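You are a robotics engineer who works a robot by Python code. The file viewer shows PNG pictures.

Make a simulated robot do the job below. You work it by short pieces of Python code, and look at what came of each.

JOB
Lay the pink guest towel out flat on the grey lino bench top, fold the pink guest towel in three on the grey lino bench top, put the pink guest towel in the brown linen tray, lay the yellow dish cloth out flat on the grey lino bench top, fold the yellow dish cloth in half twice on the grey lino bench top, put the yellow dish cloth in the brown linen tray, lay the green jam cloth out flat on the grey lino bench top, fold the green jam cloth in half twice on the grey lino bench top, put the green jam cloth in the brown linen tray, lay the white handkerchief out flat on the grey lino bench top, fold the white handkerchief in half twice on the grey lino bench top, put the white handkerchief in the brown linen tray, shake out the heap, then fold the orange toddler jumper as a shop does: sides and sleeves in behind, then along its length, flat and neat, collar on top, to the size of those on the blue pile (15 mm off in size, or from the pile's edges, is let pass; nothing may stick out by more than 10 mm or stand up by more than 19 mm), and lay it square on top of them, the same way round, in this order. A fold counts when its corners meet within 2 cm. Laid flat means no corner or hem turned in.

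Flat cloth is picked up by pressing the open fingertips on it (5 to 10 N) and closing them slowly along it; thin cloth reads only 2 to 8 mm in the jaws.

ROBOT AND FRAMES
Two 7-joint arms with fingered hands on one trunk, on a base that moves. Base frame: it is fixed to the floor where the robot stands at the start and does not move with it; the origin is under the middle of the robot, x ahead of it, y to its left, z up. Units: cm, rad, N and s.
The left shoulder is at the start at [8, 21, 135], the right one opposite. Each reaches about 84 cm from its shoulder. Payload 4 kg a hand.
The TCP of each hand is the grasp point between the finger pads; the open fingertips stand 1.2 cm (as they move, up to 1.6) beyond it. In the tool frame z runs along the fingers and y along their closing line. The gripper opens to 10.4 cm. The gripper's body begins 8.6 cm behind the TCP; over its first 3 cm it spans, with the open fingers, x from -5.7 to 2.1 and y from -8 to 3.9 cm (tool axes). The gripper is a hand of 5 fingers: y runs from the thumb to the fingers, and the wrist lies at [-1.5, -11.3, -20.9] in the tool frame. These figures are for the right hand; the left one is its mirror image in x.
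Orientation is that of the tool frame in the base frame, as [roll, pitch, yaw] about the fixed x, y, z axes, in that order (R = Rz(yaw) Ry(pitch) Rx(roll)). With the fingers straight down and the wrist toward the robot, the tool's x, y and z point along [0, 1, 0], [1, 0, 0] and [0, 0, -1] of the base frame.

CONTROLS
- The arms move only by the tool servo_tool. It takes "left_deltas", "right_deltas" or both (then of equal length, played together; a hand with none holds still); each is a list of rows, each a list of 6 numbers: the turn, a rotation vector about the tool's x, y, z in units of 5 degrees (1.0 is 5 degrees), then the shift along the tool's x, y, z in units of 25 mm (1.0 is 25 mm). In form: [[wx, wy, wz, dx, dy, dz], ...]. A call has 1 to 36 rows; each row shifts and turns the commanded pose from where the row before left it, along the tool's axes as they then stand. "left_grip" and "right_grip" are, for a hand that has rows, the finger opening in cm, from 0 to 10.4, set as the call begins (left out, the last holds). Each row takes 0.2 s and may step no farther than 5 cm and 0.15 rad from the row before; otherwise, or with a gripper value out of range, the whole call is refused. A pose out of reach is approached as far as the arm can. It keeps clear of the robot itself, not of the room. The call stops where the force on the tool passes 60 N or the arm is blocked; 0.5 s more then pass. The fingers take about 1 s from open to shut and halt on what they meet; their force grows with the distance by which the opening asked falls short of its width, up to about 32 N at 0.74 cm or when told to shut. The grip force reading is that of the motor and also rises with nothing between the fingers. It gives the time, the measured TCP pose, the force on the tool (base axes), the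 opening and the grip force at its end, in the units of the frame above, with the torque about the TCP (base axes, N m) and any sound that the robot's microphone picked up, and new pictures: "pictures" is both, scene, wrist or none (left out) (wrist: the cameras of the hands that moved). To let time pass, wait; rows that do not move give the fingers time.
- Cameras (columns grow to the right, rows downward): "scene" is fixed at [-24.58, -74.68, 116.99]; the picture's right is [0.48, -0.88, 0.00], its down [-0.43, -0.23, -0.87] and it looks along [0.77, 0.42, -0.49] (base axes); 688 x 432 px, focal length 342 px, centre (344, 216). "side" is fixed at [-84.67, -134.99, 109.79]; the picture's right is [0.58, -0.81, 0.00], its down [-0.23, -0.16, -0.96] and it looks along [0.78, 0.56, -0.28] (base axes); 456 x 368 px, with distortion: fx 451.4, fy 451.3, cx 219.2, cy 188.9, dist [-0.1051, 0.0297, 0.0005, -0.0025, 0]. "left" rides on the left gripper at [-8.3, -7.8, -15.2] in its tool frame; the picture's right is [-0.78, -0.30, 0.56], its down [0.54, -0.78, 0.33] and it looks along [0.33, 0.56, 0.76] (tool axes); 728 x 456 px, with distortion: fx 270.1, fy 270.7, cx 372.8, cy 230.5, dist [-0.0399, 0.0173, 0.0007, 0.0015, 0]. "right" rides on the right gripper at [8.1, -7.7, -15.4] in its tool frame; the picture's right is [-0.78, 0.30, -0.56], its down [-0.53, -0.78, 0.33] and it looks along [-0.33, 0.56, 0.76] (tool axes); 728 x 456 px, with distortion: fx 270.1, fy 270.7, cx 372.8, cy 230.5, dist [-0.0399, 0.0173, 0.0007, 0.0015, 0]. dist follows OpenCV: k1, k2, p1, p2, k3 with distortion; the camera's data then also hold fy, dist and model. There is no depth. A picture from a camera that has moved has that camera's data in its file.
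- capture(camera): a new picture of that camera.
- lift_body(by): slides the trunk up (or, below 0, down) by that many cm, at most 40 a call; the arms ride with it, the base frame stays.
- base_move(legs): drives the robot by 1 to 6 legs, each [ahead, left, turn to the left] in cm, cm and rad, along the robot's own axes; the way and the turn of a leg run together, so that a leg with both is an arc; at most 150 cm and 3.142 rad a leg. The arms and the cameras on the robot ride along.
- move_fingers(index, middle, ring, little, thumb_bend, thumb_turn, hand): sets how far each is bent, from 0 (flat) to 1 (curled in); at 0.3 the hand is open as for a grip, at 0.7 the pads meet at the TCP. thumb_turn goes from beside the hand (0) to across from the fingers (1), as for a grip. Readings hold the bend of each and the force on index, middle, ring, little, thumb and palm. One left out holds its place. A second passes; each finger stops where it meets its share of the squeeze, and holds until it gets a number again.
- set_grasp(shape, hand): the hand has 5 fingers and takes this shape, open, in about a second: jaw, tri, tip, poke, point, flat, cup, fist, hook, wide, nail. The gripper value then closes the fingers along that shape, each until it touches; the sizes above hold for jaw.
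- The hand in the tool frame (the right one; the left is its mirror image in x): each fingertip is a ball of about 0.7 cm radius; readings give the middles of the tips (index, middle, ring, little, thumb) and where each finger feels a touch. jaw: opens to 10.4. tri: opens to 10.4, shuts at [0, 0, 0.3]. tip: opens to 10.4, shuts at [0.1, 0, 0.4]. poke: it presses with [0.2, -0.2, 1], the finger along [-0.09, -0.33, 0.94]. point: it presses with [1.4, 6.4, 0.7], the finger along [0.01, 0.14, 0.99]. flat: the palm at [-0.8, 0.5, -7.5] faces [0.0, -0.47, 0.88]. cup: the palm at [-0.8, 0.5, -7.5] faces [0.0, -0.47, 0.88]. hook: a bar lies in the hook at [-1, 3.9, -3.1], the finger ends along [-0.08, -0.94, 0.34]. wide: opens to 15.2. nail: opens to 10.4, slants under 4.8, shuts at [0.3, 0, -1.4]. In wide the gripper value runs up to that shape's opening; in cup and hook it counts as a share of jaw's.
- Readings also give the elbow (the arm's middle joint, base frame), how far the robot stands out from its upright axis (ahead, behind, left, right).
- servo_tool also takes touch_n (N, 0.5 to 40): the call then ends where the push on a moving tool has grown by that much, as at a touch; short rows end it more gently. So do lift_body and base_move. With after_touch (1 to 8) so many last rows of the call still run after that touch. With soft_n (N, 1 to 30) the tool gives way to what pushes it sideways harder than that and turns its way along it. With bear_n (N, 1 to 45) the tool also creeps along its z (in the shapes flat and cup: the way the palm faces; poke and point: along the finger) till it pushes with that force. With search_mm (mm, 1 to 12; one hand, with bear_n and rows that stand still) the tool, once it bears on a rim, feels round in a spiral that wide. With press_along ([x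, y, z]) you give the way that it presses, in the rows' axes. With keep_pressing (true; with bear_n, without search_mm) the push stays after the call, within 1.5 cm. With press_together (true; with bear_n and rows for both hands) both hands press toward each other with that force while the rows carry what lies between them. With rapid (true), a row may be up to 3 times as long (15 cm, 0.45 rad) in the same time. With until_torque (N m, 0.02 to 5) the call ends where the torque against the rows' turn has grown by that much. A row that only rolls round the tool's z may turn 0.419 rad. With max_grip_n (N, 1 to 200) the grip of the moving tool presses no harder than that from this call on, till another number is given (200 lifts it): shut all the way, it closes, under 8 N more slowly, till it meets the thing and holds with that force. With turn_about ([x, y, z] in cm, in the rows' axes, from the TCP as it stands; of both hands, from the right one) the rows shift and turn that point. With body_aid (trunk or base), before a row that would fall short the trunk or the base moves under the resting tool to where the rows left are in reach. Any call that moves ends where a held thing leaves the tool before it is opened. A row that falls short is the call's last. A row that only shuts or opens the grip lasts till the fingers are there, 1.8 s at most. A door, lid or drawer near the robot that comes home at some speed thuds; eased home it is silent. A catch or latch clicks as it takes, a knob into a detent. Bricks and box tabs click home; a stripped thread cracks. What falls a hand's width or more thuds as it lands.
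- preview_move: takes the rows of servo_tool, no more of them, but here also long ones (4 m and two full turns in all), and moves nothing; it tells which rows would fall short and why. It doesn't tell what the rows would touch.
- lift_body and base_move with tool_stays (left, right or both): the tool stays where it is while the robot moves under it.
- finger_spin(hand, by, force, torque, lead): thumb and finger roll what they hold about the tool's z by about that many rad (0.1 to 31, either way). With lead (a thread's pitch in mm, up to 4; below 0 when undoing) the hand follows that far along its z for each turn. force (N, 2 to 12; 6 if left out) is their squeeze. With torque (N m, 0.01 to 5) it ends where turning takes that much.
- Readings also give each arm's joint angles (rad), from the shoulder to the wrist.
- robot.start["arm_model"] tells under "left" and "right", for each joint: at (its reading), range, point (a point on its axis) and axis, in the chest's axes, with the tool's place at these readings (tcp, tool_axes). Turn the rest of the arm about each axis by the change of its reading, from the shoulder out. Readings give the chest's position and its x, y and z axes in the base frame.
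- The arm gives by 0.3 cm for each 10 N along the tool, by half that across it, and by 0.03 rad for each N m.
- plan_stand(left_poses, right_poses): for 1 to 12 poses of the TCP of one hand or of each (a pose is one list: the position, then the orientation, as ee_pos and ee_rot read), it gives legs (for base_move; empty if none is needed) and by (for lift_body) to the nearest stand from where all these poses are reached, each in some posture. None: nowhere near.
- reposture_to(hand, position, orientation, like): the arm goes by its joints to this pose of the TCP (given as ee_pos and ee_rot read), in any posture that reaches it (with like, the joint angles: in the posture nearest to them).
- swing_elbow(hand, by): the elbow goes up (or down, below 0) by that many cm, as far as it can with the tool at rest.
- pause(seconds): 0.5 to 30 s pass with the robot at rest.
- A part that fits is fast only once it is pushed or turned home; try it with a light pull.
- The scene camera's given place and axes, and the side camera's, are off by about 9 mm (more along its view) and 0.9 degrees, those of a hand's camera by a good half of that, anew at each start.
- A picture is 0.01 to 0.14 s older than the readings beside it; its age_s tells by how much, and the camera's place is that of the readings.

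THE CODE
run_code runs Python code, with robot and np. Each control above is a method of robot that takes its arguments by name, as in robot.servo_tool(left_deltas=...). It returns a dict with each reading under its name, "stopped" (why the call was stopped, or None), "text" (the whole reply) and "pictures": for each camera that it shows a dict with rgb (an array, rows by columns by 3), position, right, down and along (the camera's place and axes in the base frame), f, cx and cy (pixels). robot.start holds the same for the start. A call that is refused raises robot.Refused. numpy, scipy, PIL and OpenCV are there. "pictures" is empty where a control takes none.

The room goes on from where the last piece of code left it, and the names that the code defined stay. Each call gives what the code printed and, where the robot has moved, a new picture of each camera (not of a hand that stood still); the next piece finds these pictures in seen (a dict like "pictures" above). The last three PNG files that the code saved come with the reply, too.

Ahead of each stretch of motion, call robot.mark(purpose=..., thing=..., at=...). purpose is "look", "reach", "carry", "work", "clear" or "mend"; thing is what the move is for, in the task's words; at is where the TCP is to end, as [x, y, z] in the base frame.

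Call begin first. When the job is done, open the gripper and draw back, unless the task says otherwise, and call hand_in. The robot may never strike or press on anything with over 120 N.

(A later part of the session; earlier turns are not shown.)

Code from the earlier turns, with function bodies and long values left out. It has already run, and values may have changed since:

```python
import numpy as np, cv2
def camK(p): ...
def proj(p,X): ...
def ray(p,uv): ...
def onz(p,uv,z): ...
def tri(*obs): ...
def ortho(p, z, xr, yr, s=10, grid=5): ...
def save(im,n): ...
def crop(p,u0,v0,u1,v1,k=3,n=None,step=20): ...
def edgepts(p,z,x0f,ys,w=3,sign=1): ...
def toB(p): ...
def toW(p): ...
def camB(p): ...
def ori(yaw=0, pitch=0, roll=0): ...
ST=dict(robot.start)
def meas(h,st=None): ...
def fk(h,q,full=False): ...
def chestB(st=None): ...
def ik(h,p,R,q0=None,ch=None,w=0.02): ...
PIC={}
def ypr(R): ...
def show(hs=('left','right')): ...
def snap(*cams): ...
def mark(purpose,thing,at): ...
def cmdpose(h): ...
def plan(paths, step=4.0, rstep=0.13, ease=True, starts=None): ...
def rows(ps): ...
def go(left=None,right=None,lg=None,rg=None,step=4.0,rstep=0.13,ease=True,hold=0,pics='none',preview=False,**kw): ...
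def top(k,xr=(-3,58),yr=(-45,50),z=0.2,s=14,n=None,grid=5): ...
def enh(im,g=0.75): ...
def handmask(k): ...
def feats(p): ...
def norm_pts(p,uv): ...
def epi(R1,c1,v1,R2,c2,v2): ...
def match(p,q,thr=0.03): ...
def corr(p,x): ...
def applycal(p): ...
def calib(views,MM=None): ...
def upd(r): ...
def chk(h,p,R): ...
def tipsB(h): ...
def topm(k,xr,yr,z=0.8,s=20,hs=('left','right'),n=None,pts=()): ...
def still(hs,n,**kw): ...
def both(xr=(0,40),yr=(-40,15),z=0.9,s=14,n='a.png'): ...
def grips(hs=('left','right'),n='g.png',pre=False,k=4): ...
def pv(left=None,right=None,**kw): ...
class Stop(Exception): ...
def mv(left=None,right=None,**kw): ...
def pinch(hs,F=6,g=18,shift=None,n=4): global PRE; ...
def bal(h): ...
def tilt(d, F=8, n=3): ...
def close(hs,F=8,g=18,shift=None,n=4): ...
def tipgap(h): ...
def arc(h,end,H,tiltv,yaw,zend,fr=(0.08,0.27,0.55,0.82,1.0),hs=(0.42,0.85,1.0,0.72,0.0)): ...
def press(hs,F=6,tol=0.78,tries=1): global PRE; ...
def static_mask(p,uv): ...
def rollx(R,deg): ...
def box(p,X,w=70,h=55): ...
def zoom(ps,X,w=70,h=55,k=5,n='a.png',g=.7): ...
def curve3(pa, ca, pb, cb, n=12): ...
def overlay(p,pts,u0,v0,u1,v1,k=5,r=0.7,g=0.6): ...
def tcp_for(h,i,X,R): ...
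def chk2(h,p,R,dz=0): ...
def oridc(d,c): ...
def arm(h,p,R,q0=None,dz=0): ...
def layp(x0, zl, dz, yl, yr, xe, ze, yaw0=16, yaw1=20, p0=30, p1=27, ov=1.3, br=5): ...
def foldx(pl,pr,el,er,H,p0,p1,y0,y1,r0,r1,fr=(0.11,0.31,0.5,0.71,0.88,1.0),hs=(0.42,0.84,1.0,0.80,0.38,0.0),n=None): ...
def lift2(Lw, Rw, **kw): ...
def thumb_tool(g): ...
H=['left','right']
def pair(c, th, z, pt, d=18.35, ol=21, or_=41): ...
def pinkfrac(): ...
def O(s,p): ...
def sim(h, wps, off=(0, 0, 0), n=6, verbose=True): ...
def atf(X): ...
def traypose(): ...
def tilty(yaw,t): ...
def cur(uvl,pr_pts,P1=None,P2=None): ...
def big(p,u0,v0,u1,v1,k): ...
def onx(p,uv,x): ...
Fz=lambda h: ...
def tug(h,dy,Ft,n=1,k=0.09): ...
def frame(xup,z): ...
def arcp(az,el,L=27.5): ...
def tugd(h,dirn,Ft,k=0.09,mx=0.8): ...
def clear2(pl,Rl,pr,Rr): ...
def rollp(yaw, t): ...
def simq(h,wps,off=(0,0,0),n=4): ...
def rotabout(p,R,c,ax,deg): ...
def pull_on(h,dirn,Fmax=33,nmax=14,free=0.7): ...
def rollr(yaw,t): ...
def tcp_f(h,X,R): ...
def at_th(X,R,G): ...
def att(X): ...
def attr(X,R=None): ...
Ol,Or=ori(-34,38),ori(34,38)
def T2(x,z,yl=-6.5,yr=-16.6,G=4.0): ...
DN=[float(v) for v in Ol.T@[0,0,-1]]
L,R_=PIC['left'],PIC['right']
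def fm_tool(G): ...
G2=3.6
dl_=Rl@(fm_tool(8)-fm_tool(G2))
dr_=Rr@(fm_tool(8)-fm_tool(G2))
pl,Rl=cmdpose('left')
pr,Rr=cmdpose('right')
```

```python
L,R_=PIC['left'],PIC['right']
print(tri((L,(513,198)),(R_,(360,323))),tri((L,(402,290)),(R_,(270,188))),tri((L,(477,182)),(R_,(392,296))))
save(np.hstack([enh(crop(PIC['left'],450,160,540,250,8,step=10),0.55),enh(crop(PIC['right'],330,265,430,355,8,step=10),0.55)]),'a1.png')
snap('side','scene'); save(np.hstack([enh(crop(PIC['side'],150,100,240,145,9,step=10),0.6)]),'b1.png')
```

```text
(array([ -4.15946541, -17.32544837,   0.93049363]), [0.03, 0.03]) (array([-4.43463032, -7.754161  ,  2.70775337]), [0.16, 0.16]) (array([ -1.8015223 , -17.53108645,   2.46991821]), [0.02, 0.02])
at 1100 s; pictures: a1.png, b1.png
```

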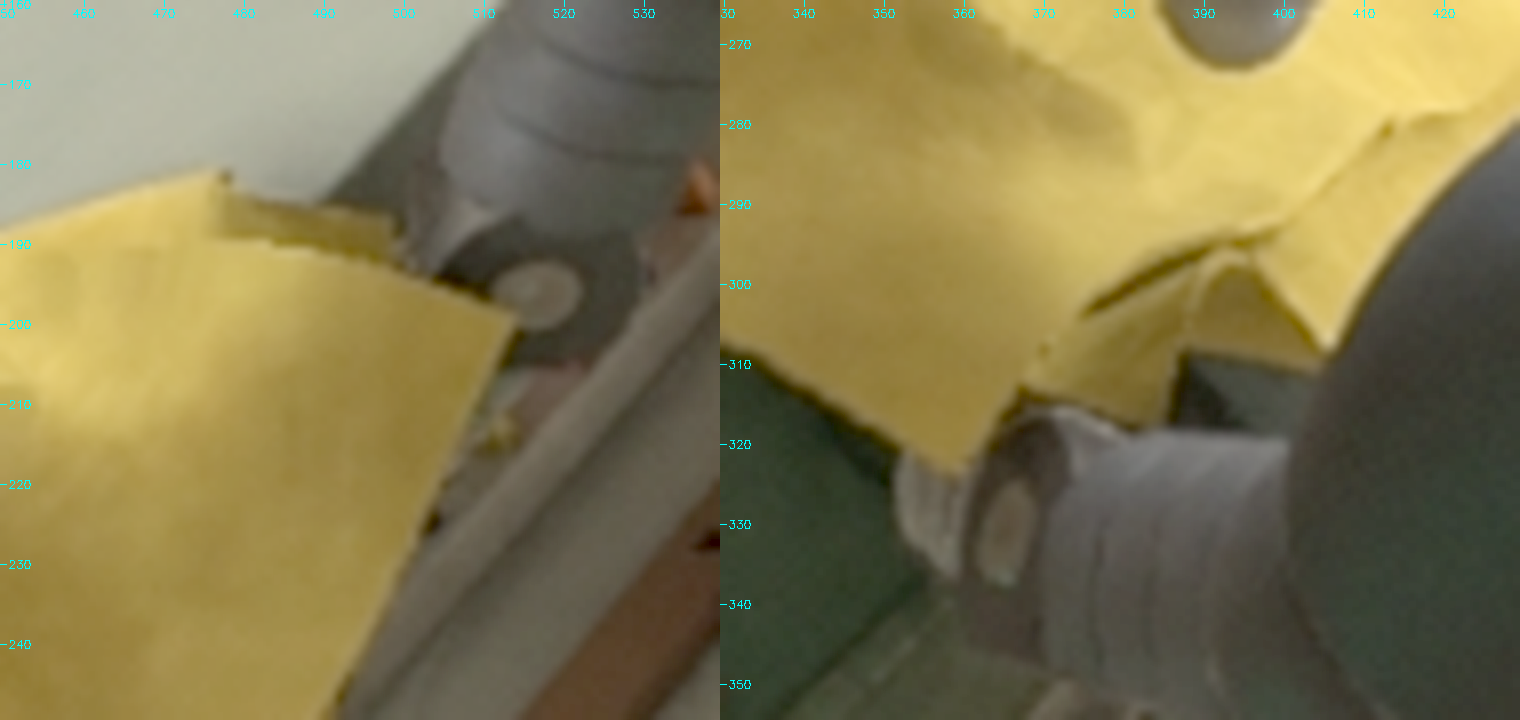

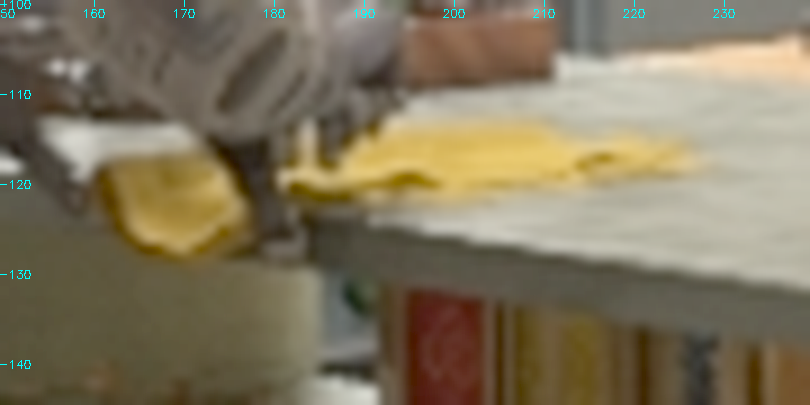

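```python
G=5.4
def F2(x,z,yl,yr,G): return (np.array([x,yl,z])-Ol@fm_tool(G),Ol),(np.array([x,yr,z])-Or@fm_tool(G),Or)
mark('mend','yellow dish cloth',[0.5,-7.5,0])
S=[F2(1.6,2.6,-9.0,-14.8,4.6),F2(1.7,1.9,-9.2,-14.6,G)]
go(left=[s[0] for s in S],right=[s[1] for s in S],lg=G,rg=G,step=0.6,hold=1)
still(H,3,bear_n=3,press_along=DN); show()
pl,Rl=cmdpose('left'); pr,Rr=cmdpose('right')
mv(left=[(pl+[1.7,0,0],Rl)],right=[(pr+[1.7,0,0],Rr)],step=0.7,bear_n=3,press_along=DN)
print(tipsB('left').round(1)[[0,1,4]],tipsB('right').round(1)[[0,1,4]])
snap('left','right')
save(np.hstack([enh(crop(PIC['left'],330,150,590,370,3),0.6),enh(crop(PIC['right'],170,150,430,370,3),0.6)]),'a1.png')
```

```text
left p [-0.64 -7.65  0.03] ypr [-33.6  38.3  -0.3] F [-0.5 -0.4  2.7] gap 5.52 gf 0.0 ff [0.0, 0.0, 0.0, 0.0, 0.0, 0.0] elb [-45.   9.  22.]
right p [ -0.8  -16.13  -0.03] ypr [34.2 38.3 -0.4] F [ 0.3 -0.9  4.6] gap 5.46 gf 0.0 ff [0.0, 0.0, 0.0, 0.0, 0.1, 0.1] elb [-34. -50.  25.]
[[  2.9 -10.    1.7]
 [  3.9  -8.5   1.8]
 [ -1.2  -6.2  -2.4]] [[  2.9 -13.9   1.9]
 [  3.8 -15.2   1.9]
 [ -1.2 -17.5  -2.3]]
at 1104 s; pictures: scene, right, left, side, a1.png
```

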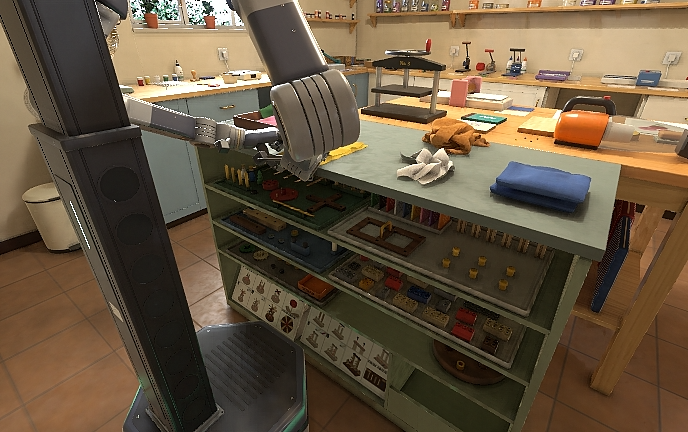

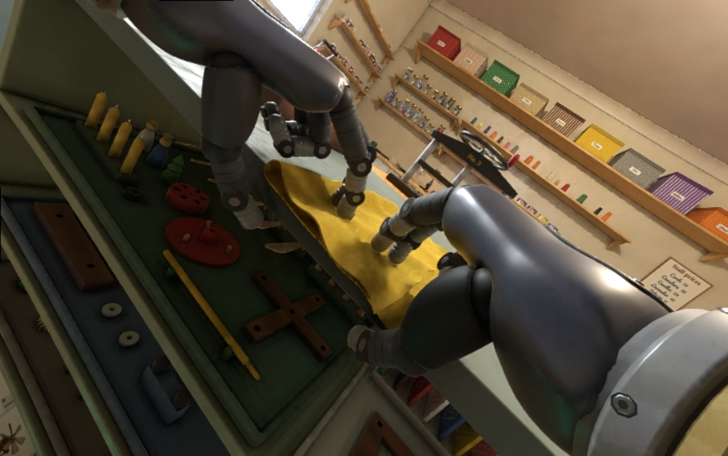

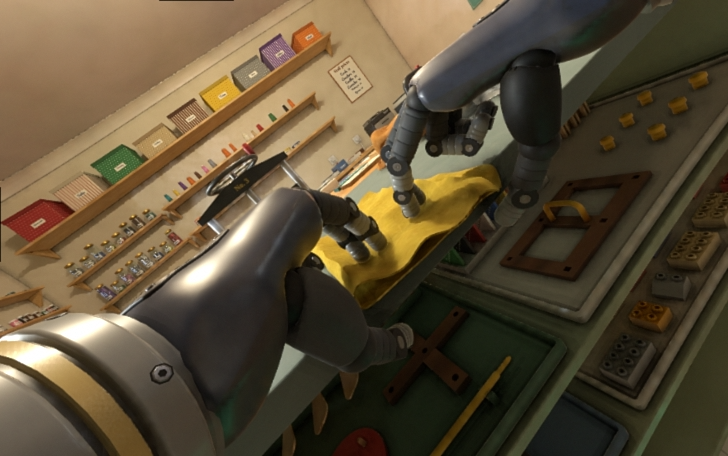

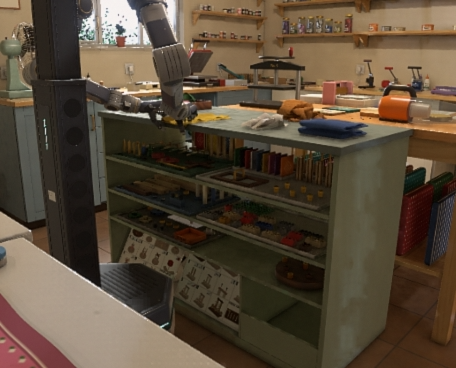

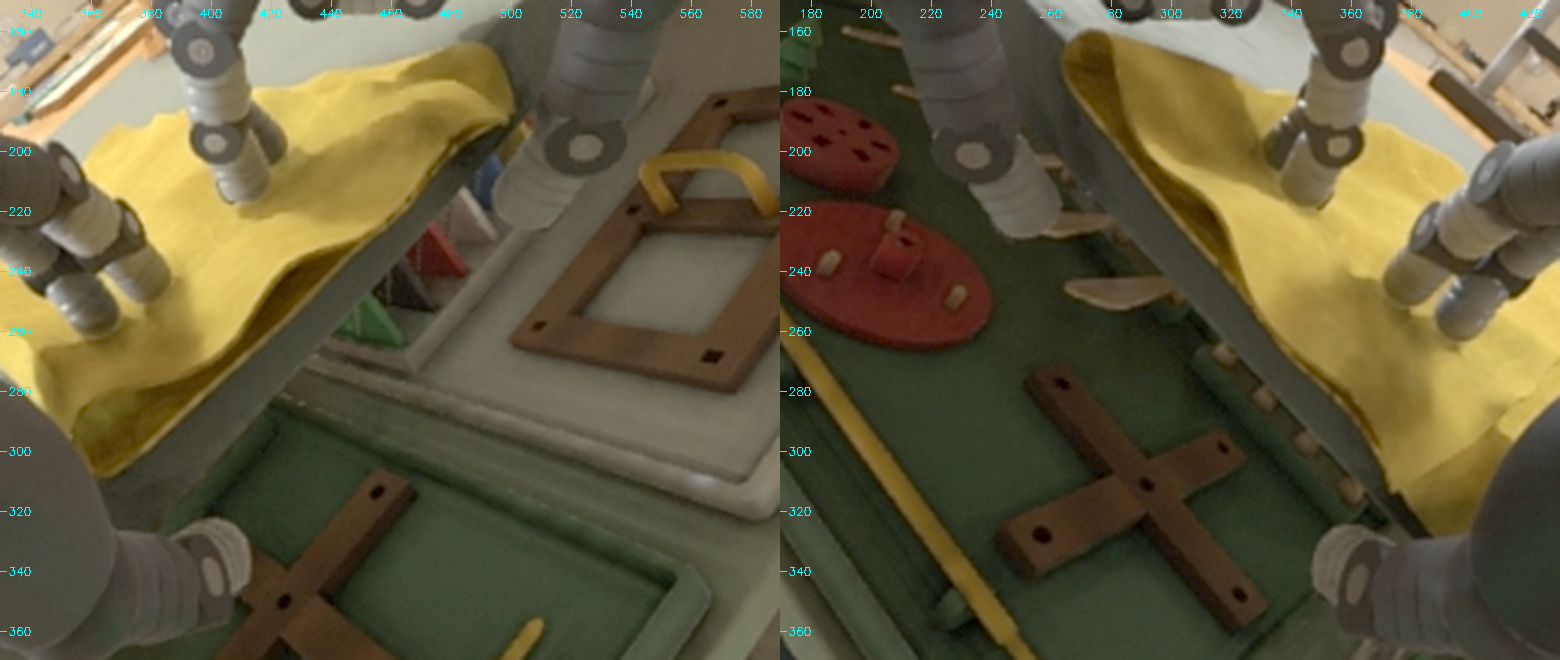

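```python
L,R_=PIC['left'],PIC['right']
save(np.hstack([enh(crop(PIC['left'],450,150,540,240,8,step=10),0.55),enh(crop(PIC['right'],330,265,430,355,8,step=10),0.55)]),'a1.png')
print(tri((L,(496,185)),(R_,(373,312))),tri((L,(498,192)),(R_,(386,329))),tri((L,(364,308)),(R_,(265,176))))
```

```text
(array([ -2.51993616, -17.24969733,   0.18323143]), [0.14, 0.14]) (array([ -0.8094015 , -18.44977313,  -1.06182749]), [0.04, 0.04]) (array([-1.59645945, -5.68363593,  0.78210017]), [0.04, 0.04])
at 1104 s; pictures: a1.png
```

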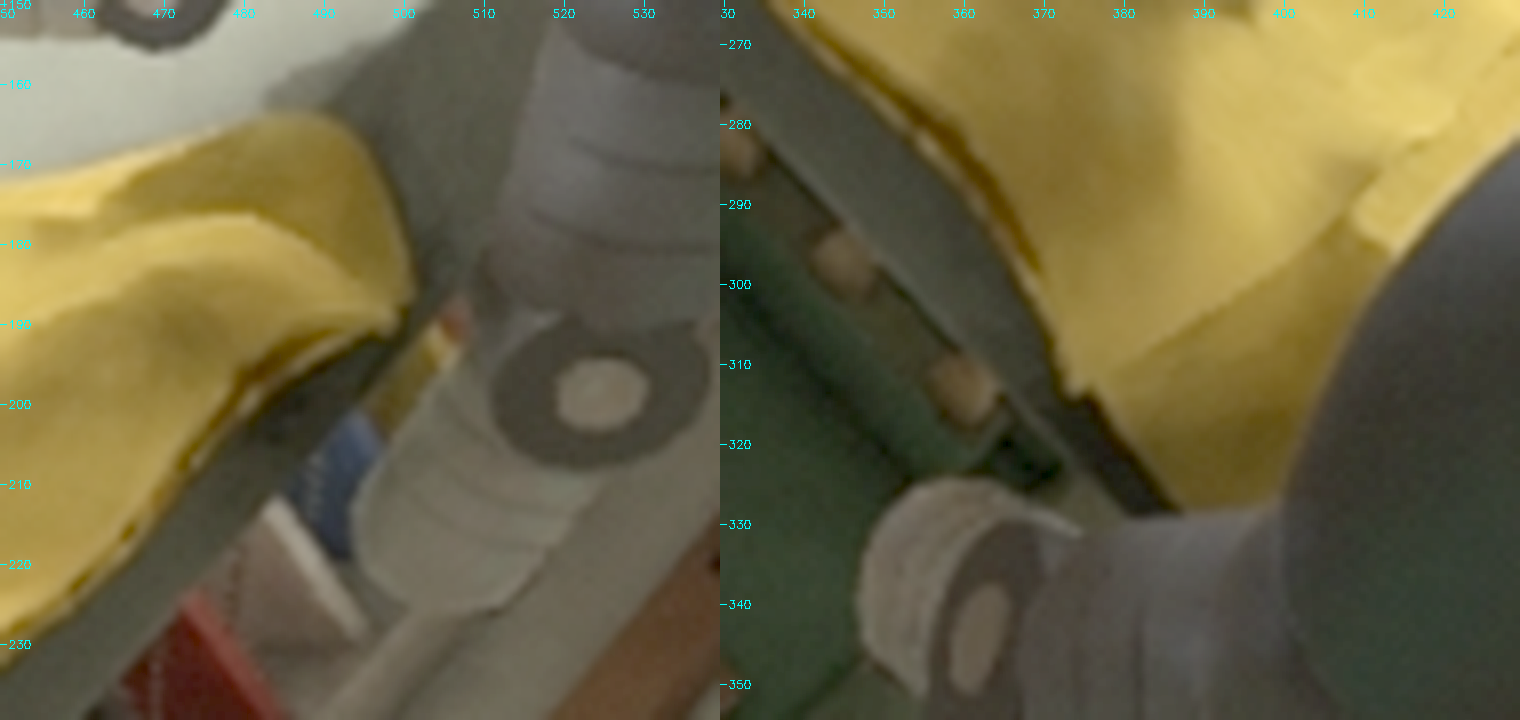

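```python
G=4.2
S=[T2(-1.3,-1.7,-6.6,-16.7,4.9),T2(-1.25,-1.1,-7.0,-16.0,G)]
print([round(clear2(*s[0],*s[1])[0],1) for s in S])
mark('reach','yellow dish cloth',[-0.5,-7.4,2.3])
lift2([s[0] for s in S],[s[1] for s in S],lg=G,rg=G,step=0.5,hold=1)
S=[T2(-1.2,0.2,-7.0,-16.0,G),T2(-1.0,1.3,-7.0,-16.0,G)]
lift2([s[0] for s in S],[s[1] for s in S],step=0.7,hold=1)
print(tipsB('left').round(1)[[0,1,4]],tipsB('right').round(1)[[0,1,4]])
snap('left','right')
save(np.hstack([enh(crop(PIC['left'],330,150,590,370,3),0.6),enh(crop(PIC['right'],170,150,430,370,3),0.6)]),'a1.png')
```

```text
[np.float64(2.8), np.float64(2.0)]
stopped: stopped in row 3 (right hand): the held thing left the tool; the commanded pose is now the measured one
[[  2.4 -10.1   4.8]
 [  3.3  -8.7   4.8]
 [ -0.9  -6.8   1.4]] [[  2.1 -13.    4.9]
 [  3.1 -14.4   4.9]
 [ -1.1 -16.3   1.5]]
at 1108 s; pictures: scene, right, left, side, a1.png
```

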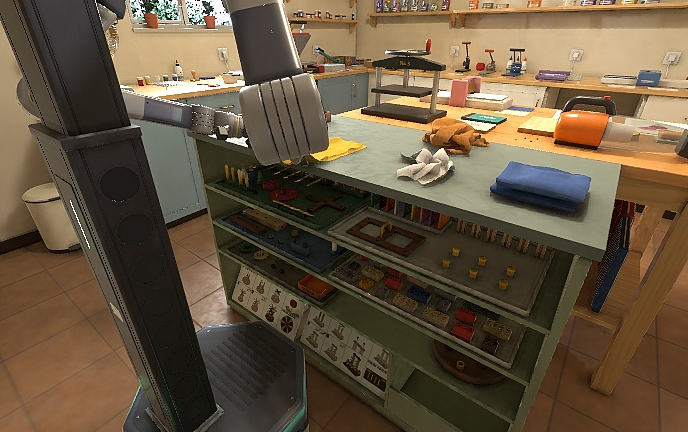

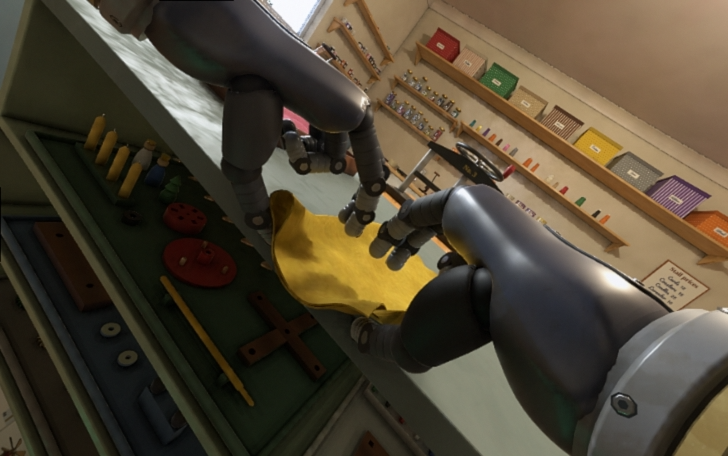

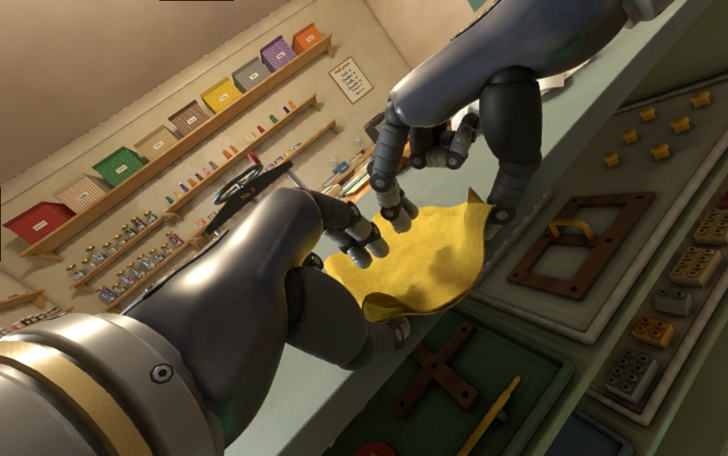

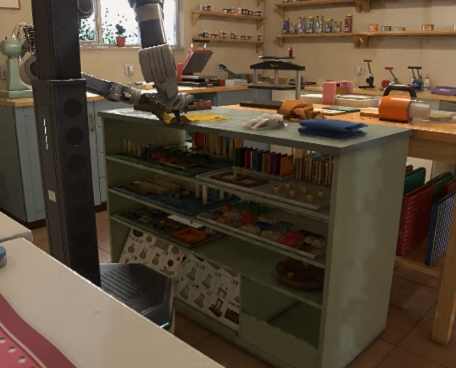

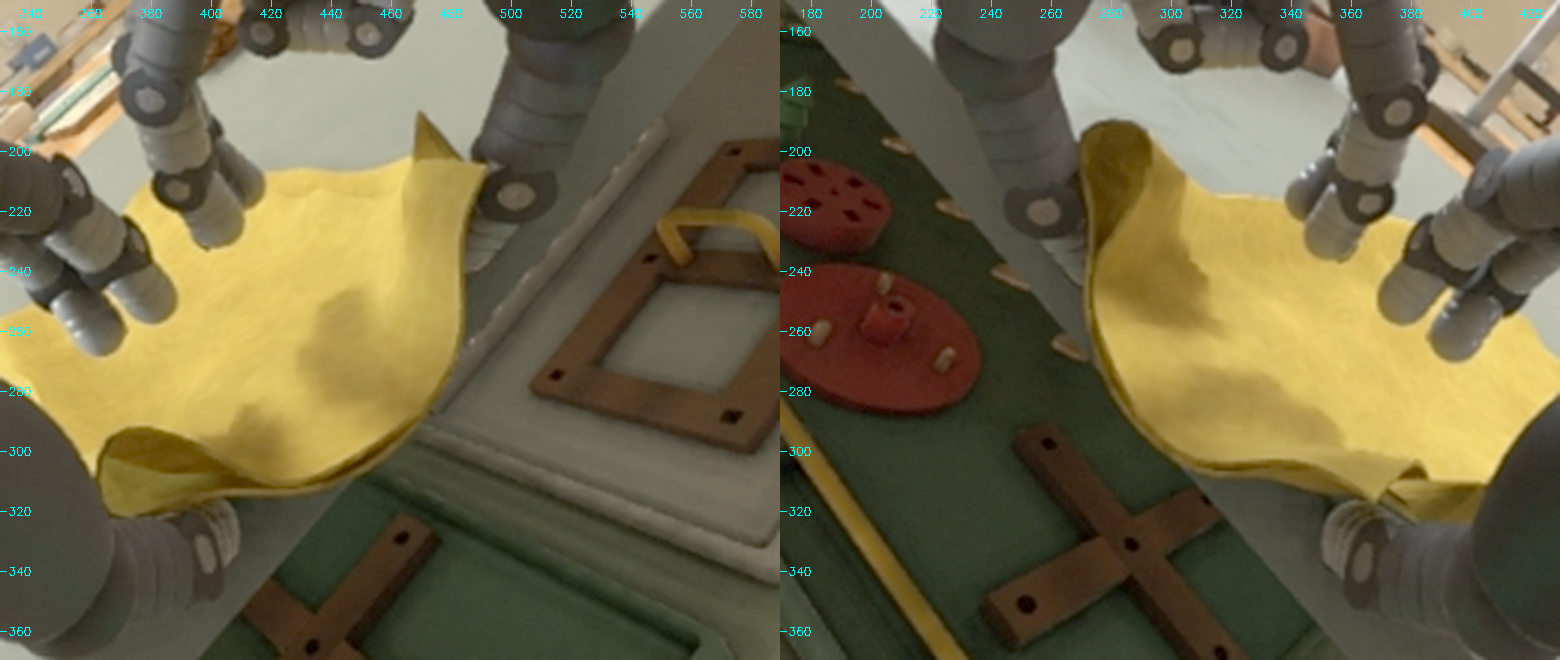

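```python
Pl=np.array([-0.7,-6.9,1.9])-Ol@np.array([0,-0.75,0.3]); Pr=np.array([-0.8,-16.3,1.9])-Or@np.array([0,-0.75,0.3])
go(left=[(Pl,Ol)],right=[(Pr,Or)],lg=0,rg=0,step=0.3,ease=False,max_grip_n=10,hold=3)
print(tipgap('left'),tipgap('right'),ST['left_grasp_force'],ST['right_grasp_force'])
if min(ST['left_grasp_force'],ST['right_grasp_force'])<7: still(H,2,left_grip=0,right_grip=0,max_grip_n=10)
show(); print(tipgap('left'),tipgap('right')); snap('left','right','scene')
save(np.hstack([enh(crop(PIC['left'],330,150,590,370,3),0.6),enh(crop(PIC['right'],170,150,430,370,3),0.6)]),'a1.png')
both((-5,32),(-26,2),z=1.0,s=19,n='b1.png')
```

```text
[1.32, 1.59] [1.62, 1.76] 10.2 7.0
left p [-0.41 -7.24  2.51] ypr [-33.9  37.8  -0.1] F [ 0.2 -0.3  0.8] gap 0.0 gf 10.2 ff [0.0, 0.0, 0.0, 0.0, 0.1, 0.0] elb [-46.  10.  22.]
right p [ -0.53 -15.78   2.48] ypr [33.8 38.   0.4] F [-1.3 -0.2  0.8] gap 0.0 gf 7.0 ff [0.0, 0.1, 0.1, 0.1, 0.0, 0.0] elb [-36. -49.  25.]
[1.32, 1.59] [1.62, 1.76]
at 1111 s; pictures: scene, right, left, side, a1.png, b1.png
```

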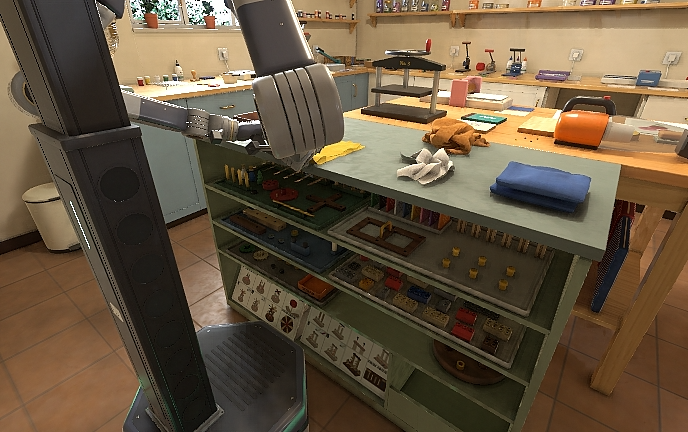

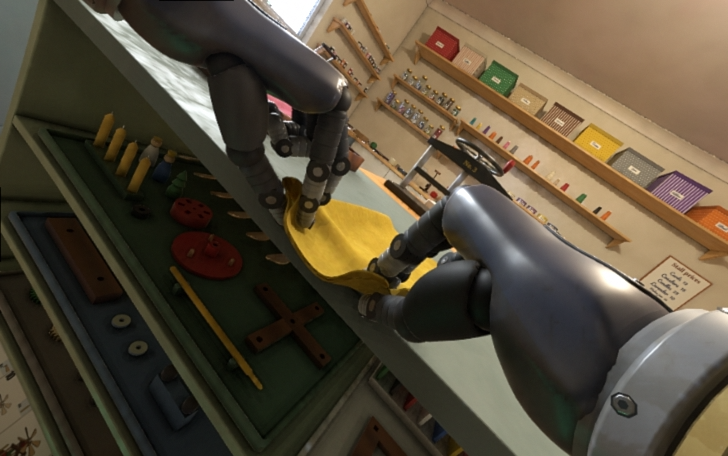

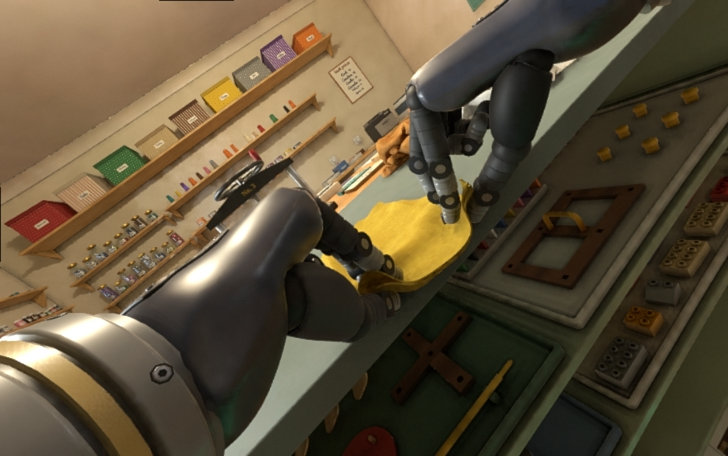

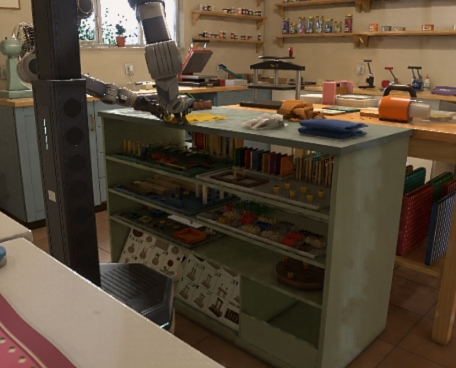

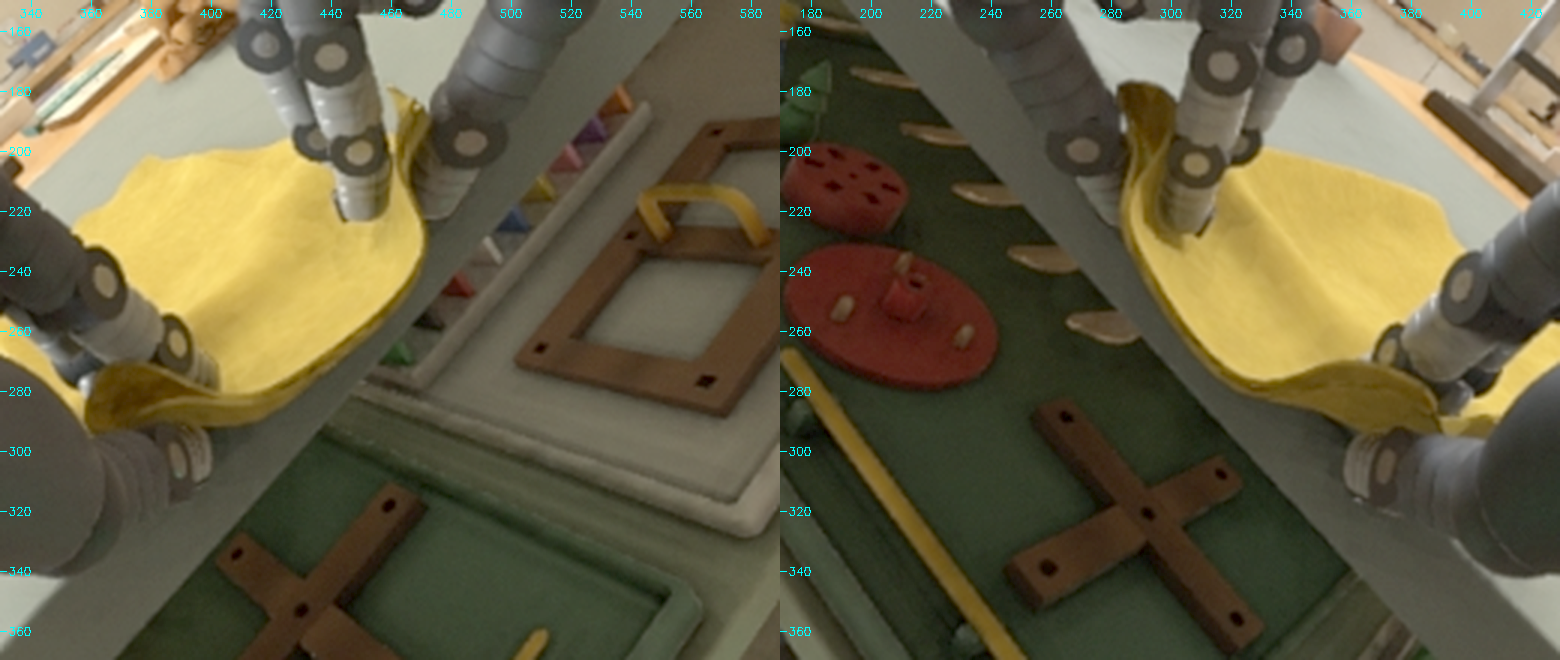

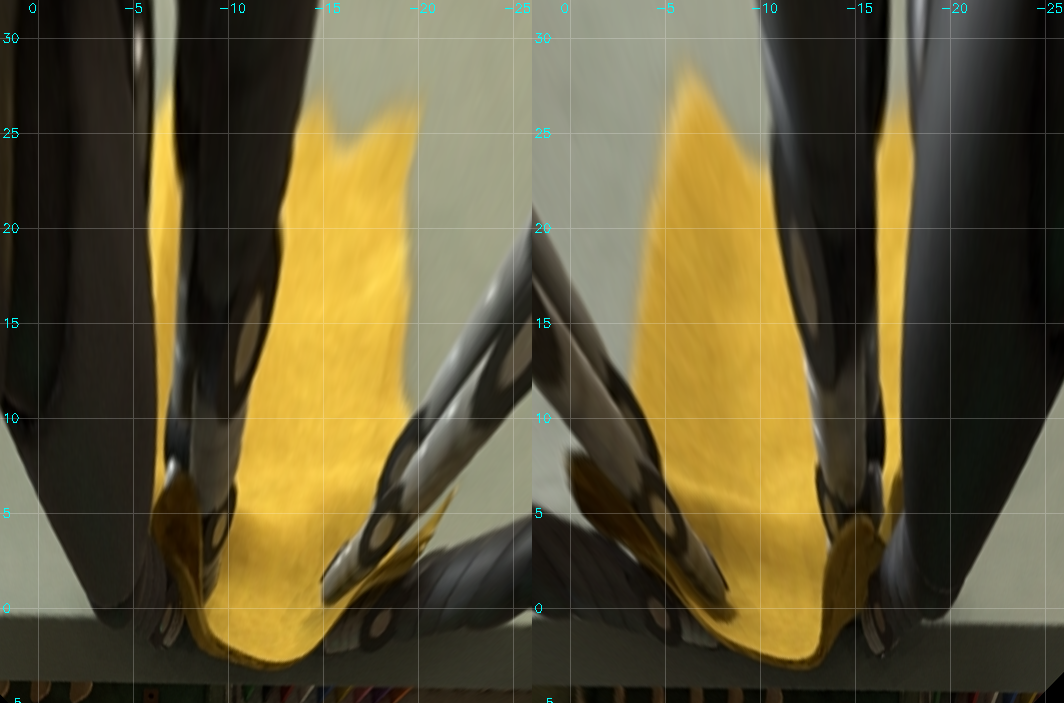

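```python
pl=meas('left')[0]; pr=meas('right')[0]
for yw,pt,ro in ((22,0,24),(15,5,28),(28,-5,20)):
    W=foldx(pl,pr,[19.3,-7.0,4.3],[19.3,-16.4,4.3],6.8,38,pt,34,yw,0,ro)
    print(yw,pt,ro,[simq(h,W[h]) for h in H]); print([round(float(clear2(*a,*b)[0]),1) for a,b in zip(W['left'],W['right'])],pv(W['left'],W['right']))
```

```text
22 0 24 [(0.0, np.float64(0.52), array([-15.,  18.,  17.]), array([ 0.31,  0.47, -0.7 ,  1.33,  0.69, -1.04,  0.05])), (0.0, np.float64(0.38), array([-16., -21.,  18.]), array([-0.56,  0.49,  0.85,  1.35,  0.33, -1.38, -0.55]))]
[3.9, 4.2, 4.7, 5.2, 5.3, 5.4] True
15 5 28 [(0.0, np.float64(0.52), array([-18.,  17.,  16.]), array([ 0.37,  0.36, -0.71,  1.4 ,  0.66, -0.91,  0.09])), (0.0, np.float64(0.38), array([-19., -22.,  16.]), array([-0.63,  0.39,  0.91,  1.42,  0.46, -1.25, -0.48]))]
[4.1, 4.7, 5.4, 5.6, 5.7, 5.8] True
28 -5 20 [(0.0, np.float64(0.52), array([-12.,  18.,  19.]), array([ 0.25,  0.57, -0.7 ,  1.25,  0.71, -1.15,  0.01])), (0.0, np.float64(0.38), array([-14., -21.,  19.]), array([-0.5 ,  0.57,  0.77,  1.28,  0.21, -1.46, -0.59]))]
[3.7, 3.7, 3.8, 3.9, 3.7, 3.8] True
at 1111 s; pictures: scene, side
```

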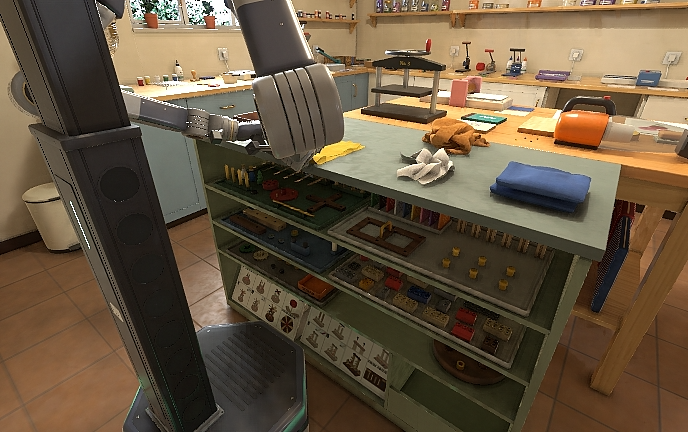

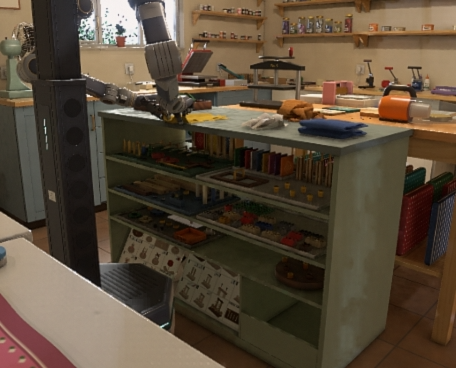

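```python
W=foldx(pl,pr,[19.0,-7.0,4.6],[19.0,-16.4,4.6],6.8,38,0,34,20,0,22)
mark('work','yellow dish cloth',[20.5,-7,4])
mv(left=W['left'][:5],right=W['right'][:5],step=1.8,hold=1,lg=0,rg=0,max_grip_n=10)
show(); print(tipgap('left'),tipgap('right')); snap('left','right','scene'); both((2,34),(-26,2),z=1.0,s=21,n='b1.png')
```

```text
left p [16.58 -7.02  6.94] ypr [-20.1   0.4 -22.3] F [-0.6 -1.3  0.3] gap 0.0 gf 9.7 ff [0.1, 0.1, 0.0, 0.0, 0.0, 0.0] elb [-17.  17.  16.]
right p [ 16.54 -16.45   6.98] ypr [20.   0.3 22.2] F [0.2 2.3 0.6] gap 0.0 gf 9.9 ff [0.0, 0.0, 0.0, 0.0, 0.0, 0.0] elb [-19. -24.  16.]
[1.25, 1.56] [1.52, 1.39]
at 1115 s; pictures: scene, right, left, side, b1.png
```

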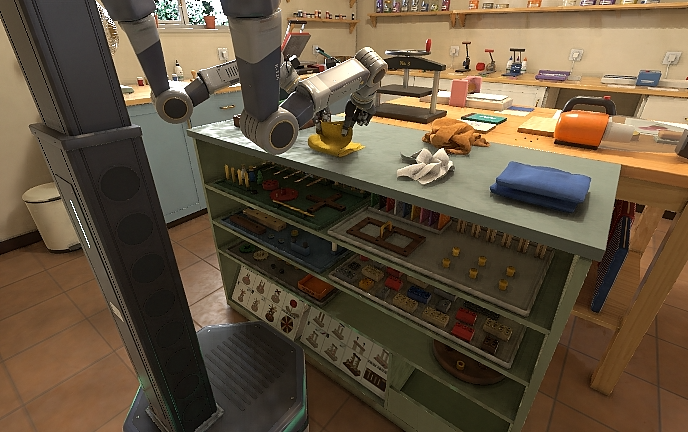

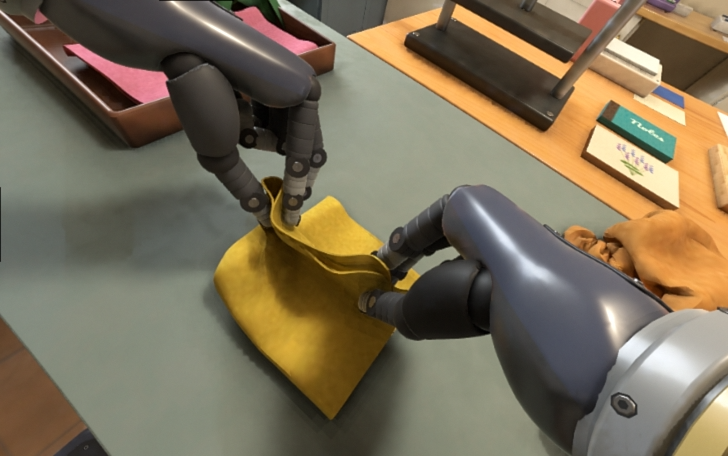

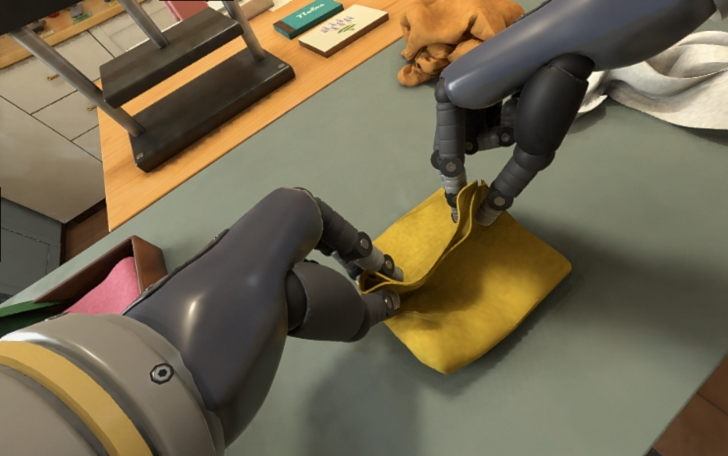

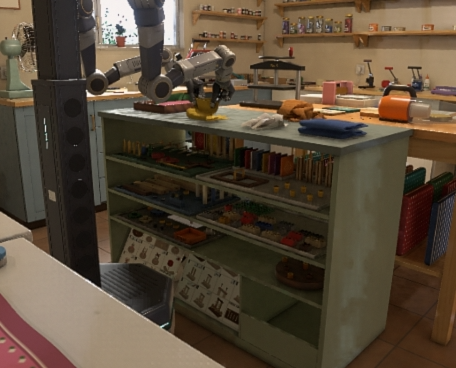

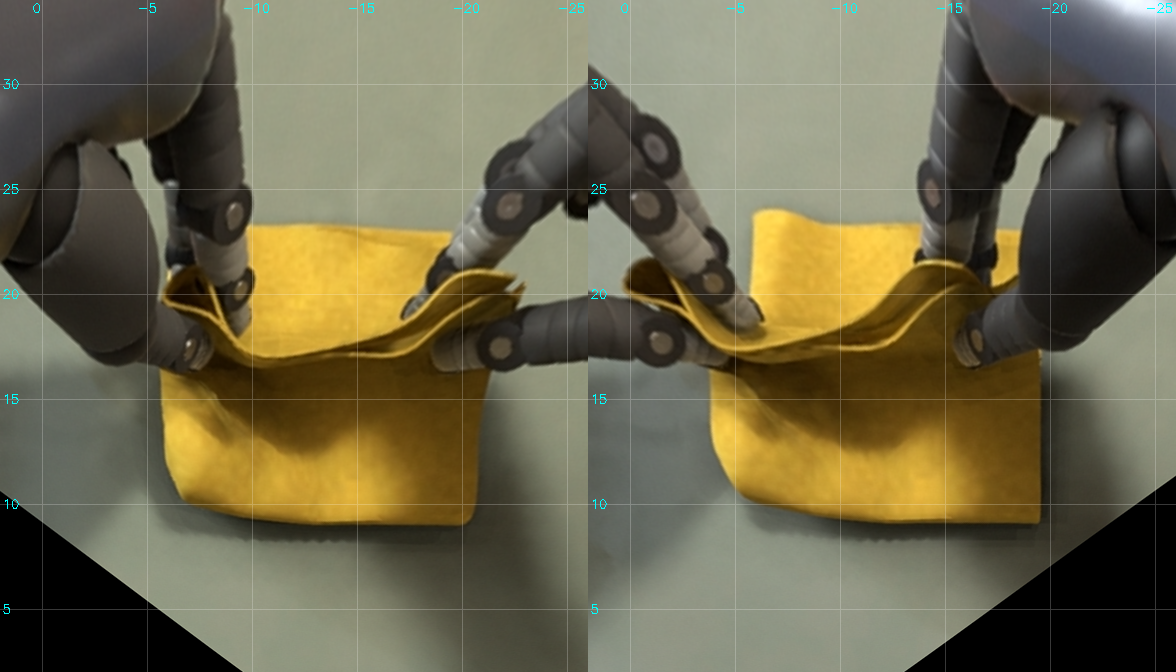

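```python
mv(left=[([18.3,-7.1,5.2],ori(-20,-2,-22)),([19.4,-7.2,4.2],ori(-20,-6,-22))],right=[([18.2,-16.6,5.1],ori(20,-2,22)),([19.2,-16.8,4.0],ori(20,-6,22))],step=1.2,hold=1)
show(); snap('left','right','scene'); both((4,30),(-25,1),z=1.2,s=26,n='b1.png')
```

```text
left p [19.32 -7.31  4.19] ypr [-20.1  -5.8 -21.8] F [-0.  -2.5 -0.4] gap 0.0 gf 10.0 ff [0.0, 0.0, 0.1, 0.1, 0.1, 0.0] elb [-13.  17.  18.]
right p [ 19.37 -16.76   3.88] ypr [20.  -6.5 21.6] F [-0.2  2.7 -0.1] gap 0.0 gf 9.4 ff [0.1, 0.0, 0.0, 0.0, 0.1, 0.1] elb [-15. -22.  18.]
at 1116 s; pictures: scene, right, left, side, b1.png
```

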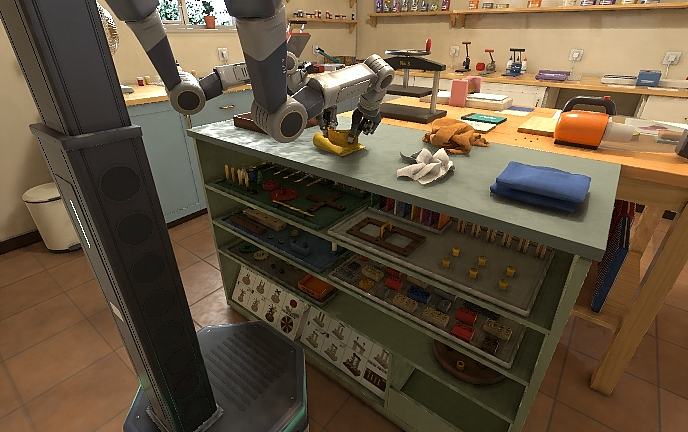

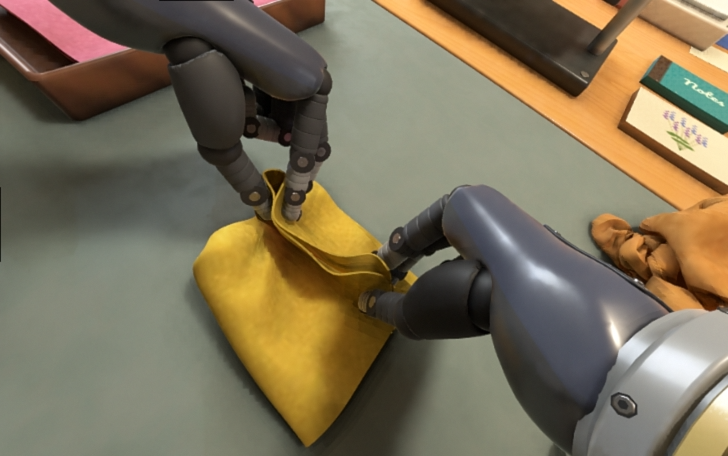

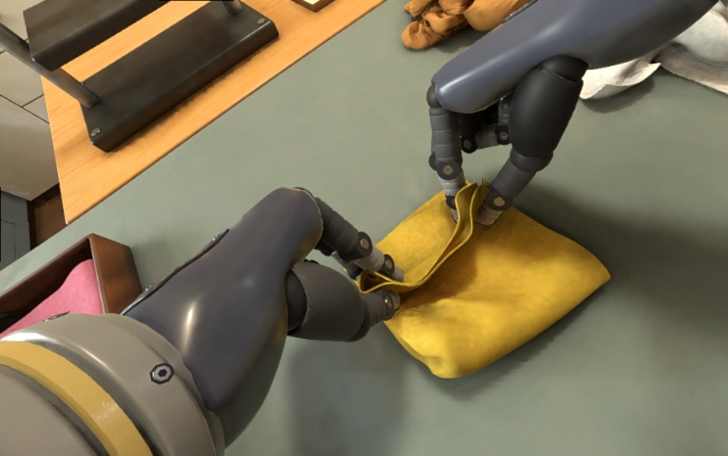

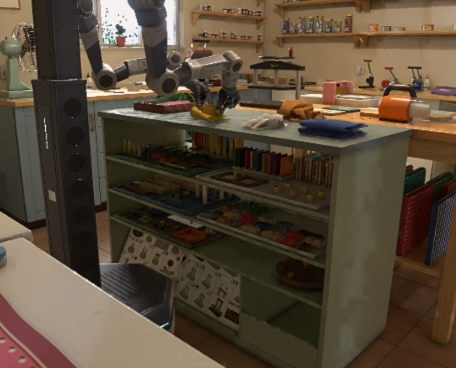

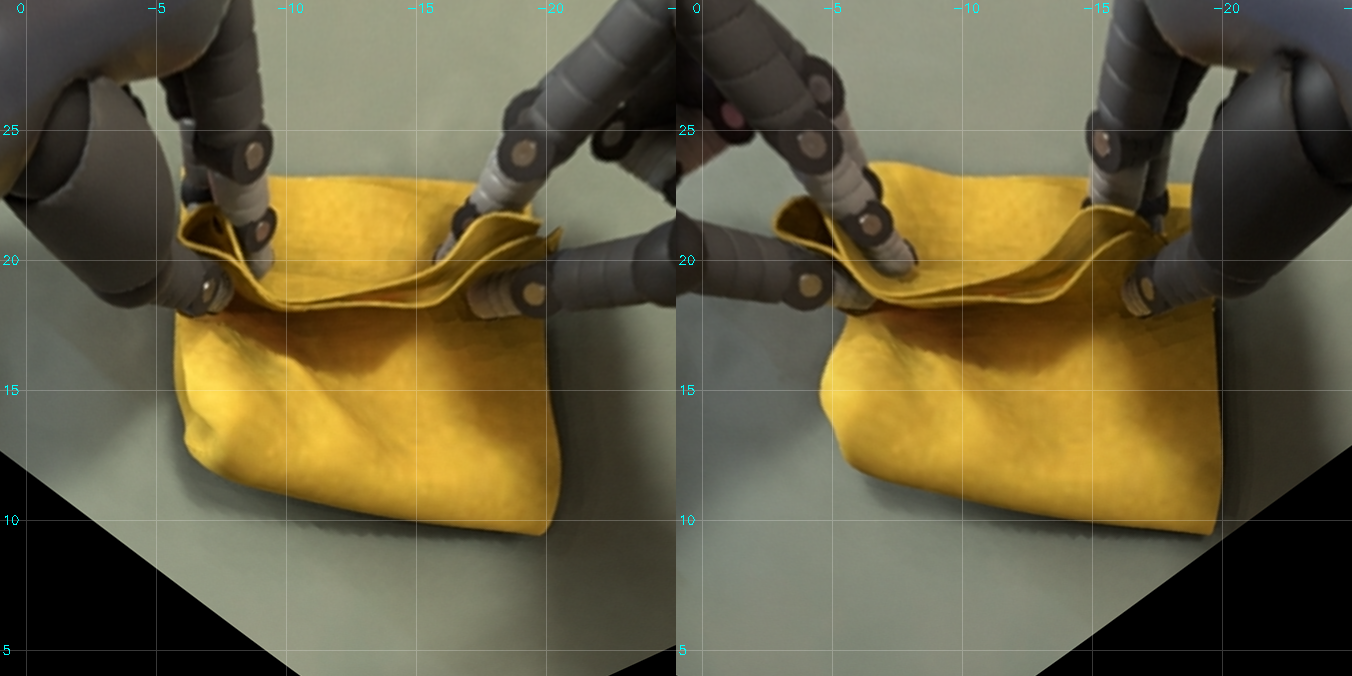

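```python
pl,Rl=cmdpose('left'); pr,Rr=cmdpose('right')
mark('clear','yellow dish cloth',pl+[2,2,5])
Lw=[(pl+[0.2,-0.1,0.4],Rl),(pl+[1.0,0.5,1.6],Rl),(pl+[2.6,1.6,3.0],ori(-20,-4,-20))]
Rw=[(pr+[0.2,0.1,0.4],Rr),(pr+[1.0,-0.5,1.6],Rr),(pr+[2.6,-1.6,3.0],ori(20,-4,20))]
r=lift2(Lw,Rw,lg=3.4,rg=3.4,step=0.7,hold=2)
show(); snap('left','right','scene'); both((4,30),(-25,1),z=1.3,s=26,n='b1.png')
```

```text
left p [22.06 -5.7   7.38] ypr [-19.8  -4.2 -20.1] F [0.7 0.7 0. ] gap 3.34 gf 0.1 ff [0.1, 0.1, 0.0, 0.0, 0.1, 0.0] elb [-11.  18.  19.]
right p [ 21.82 -18.38   7.  ] ypr [20.  -4.  19.9] F [-1.  -0.2  0.2] gap 3.49 gf 0.1 ff [0.1, 0.1, 0.0, 0.1, 0.0, 0.0] elb [-13. -23.  19.]
at 1118 s; pictures: scene, right, left, side, b1.png
```

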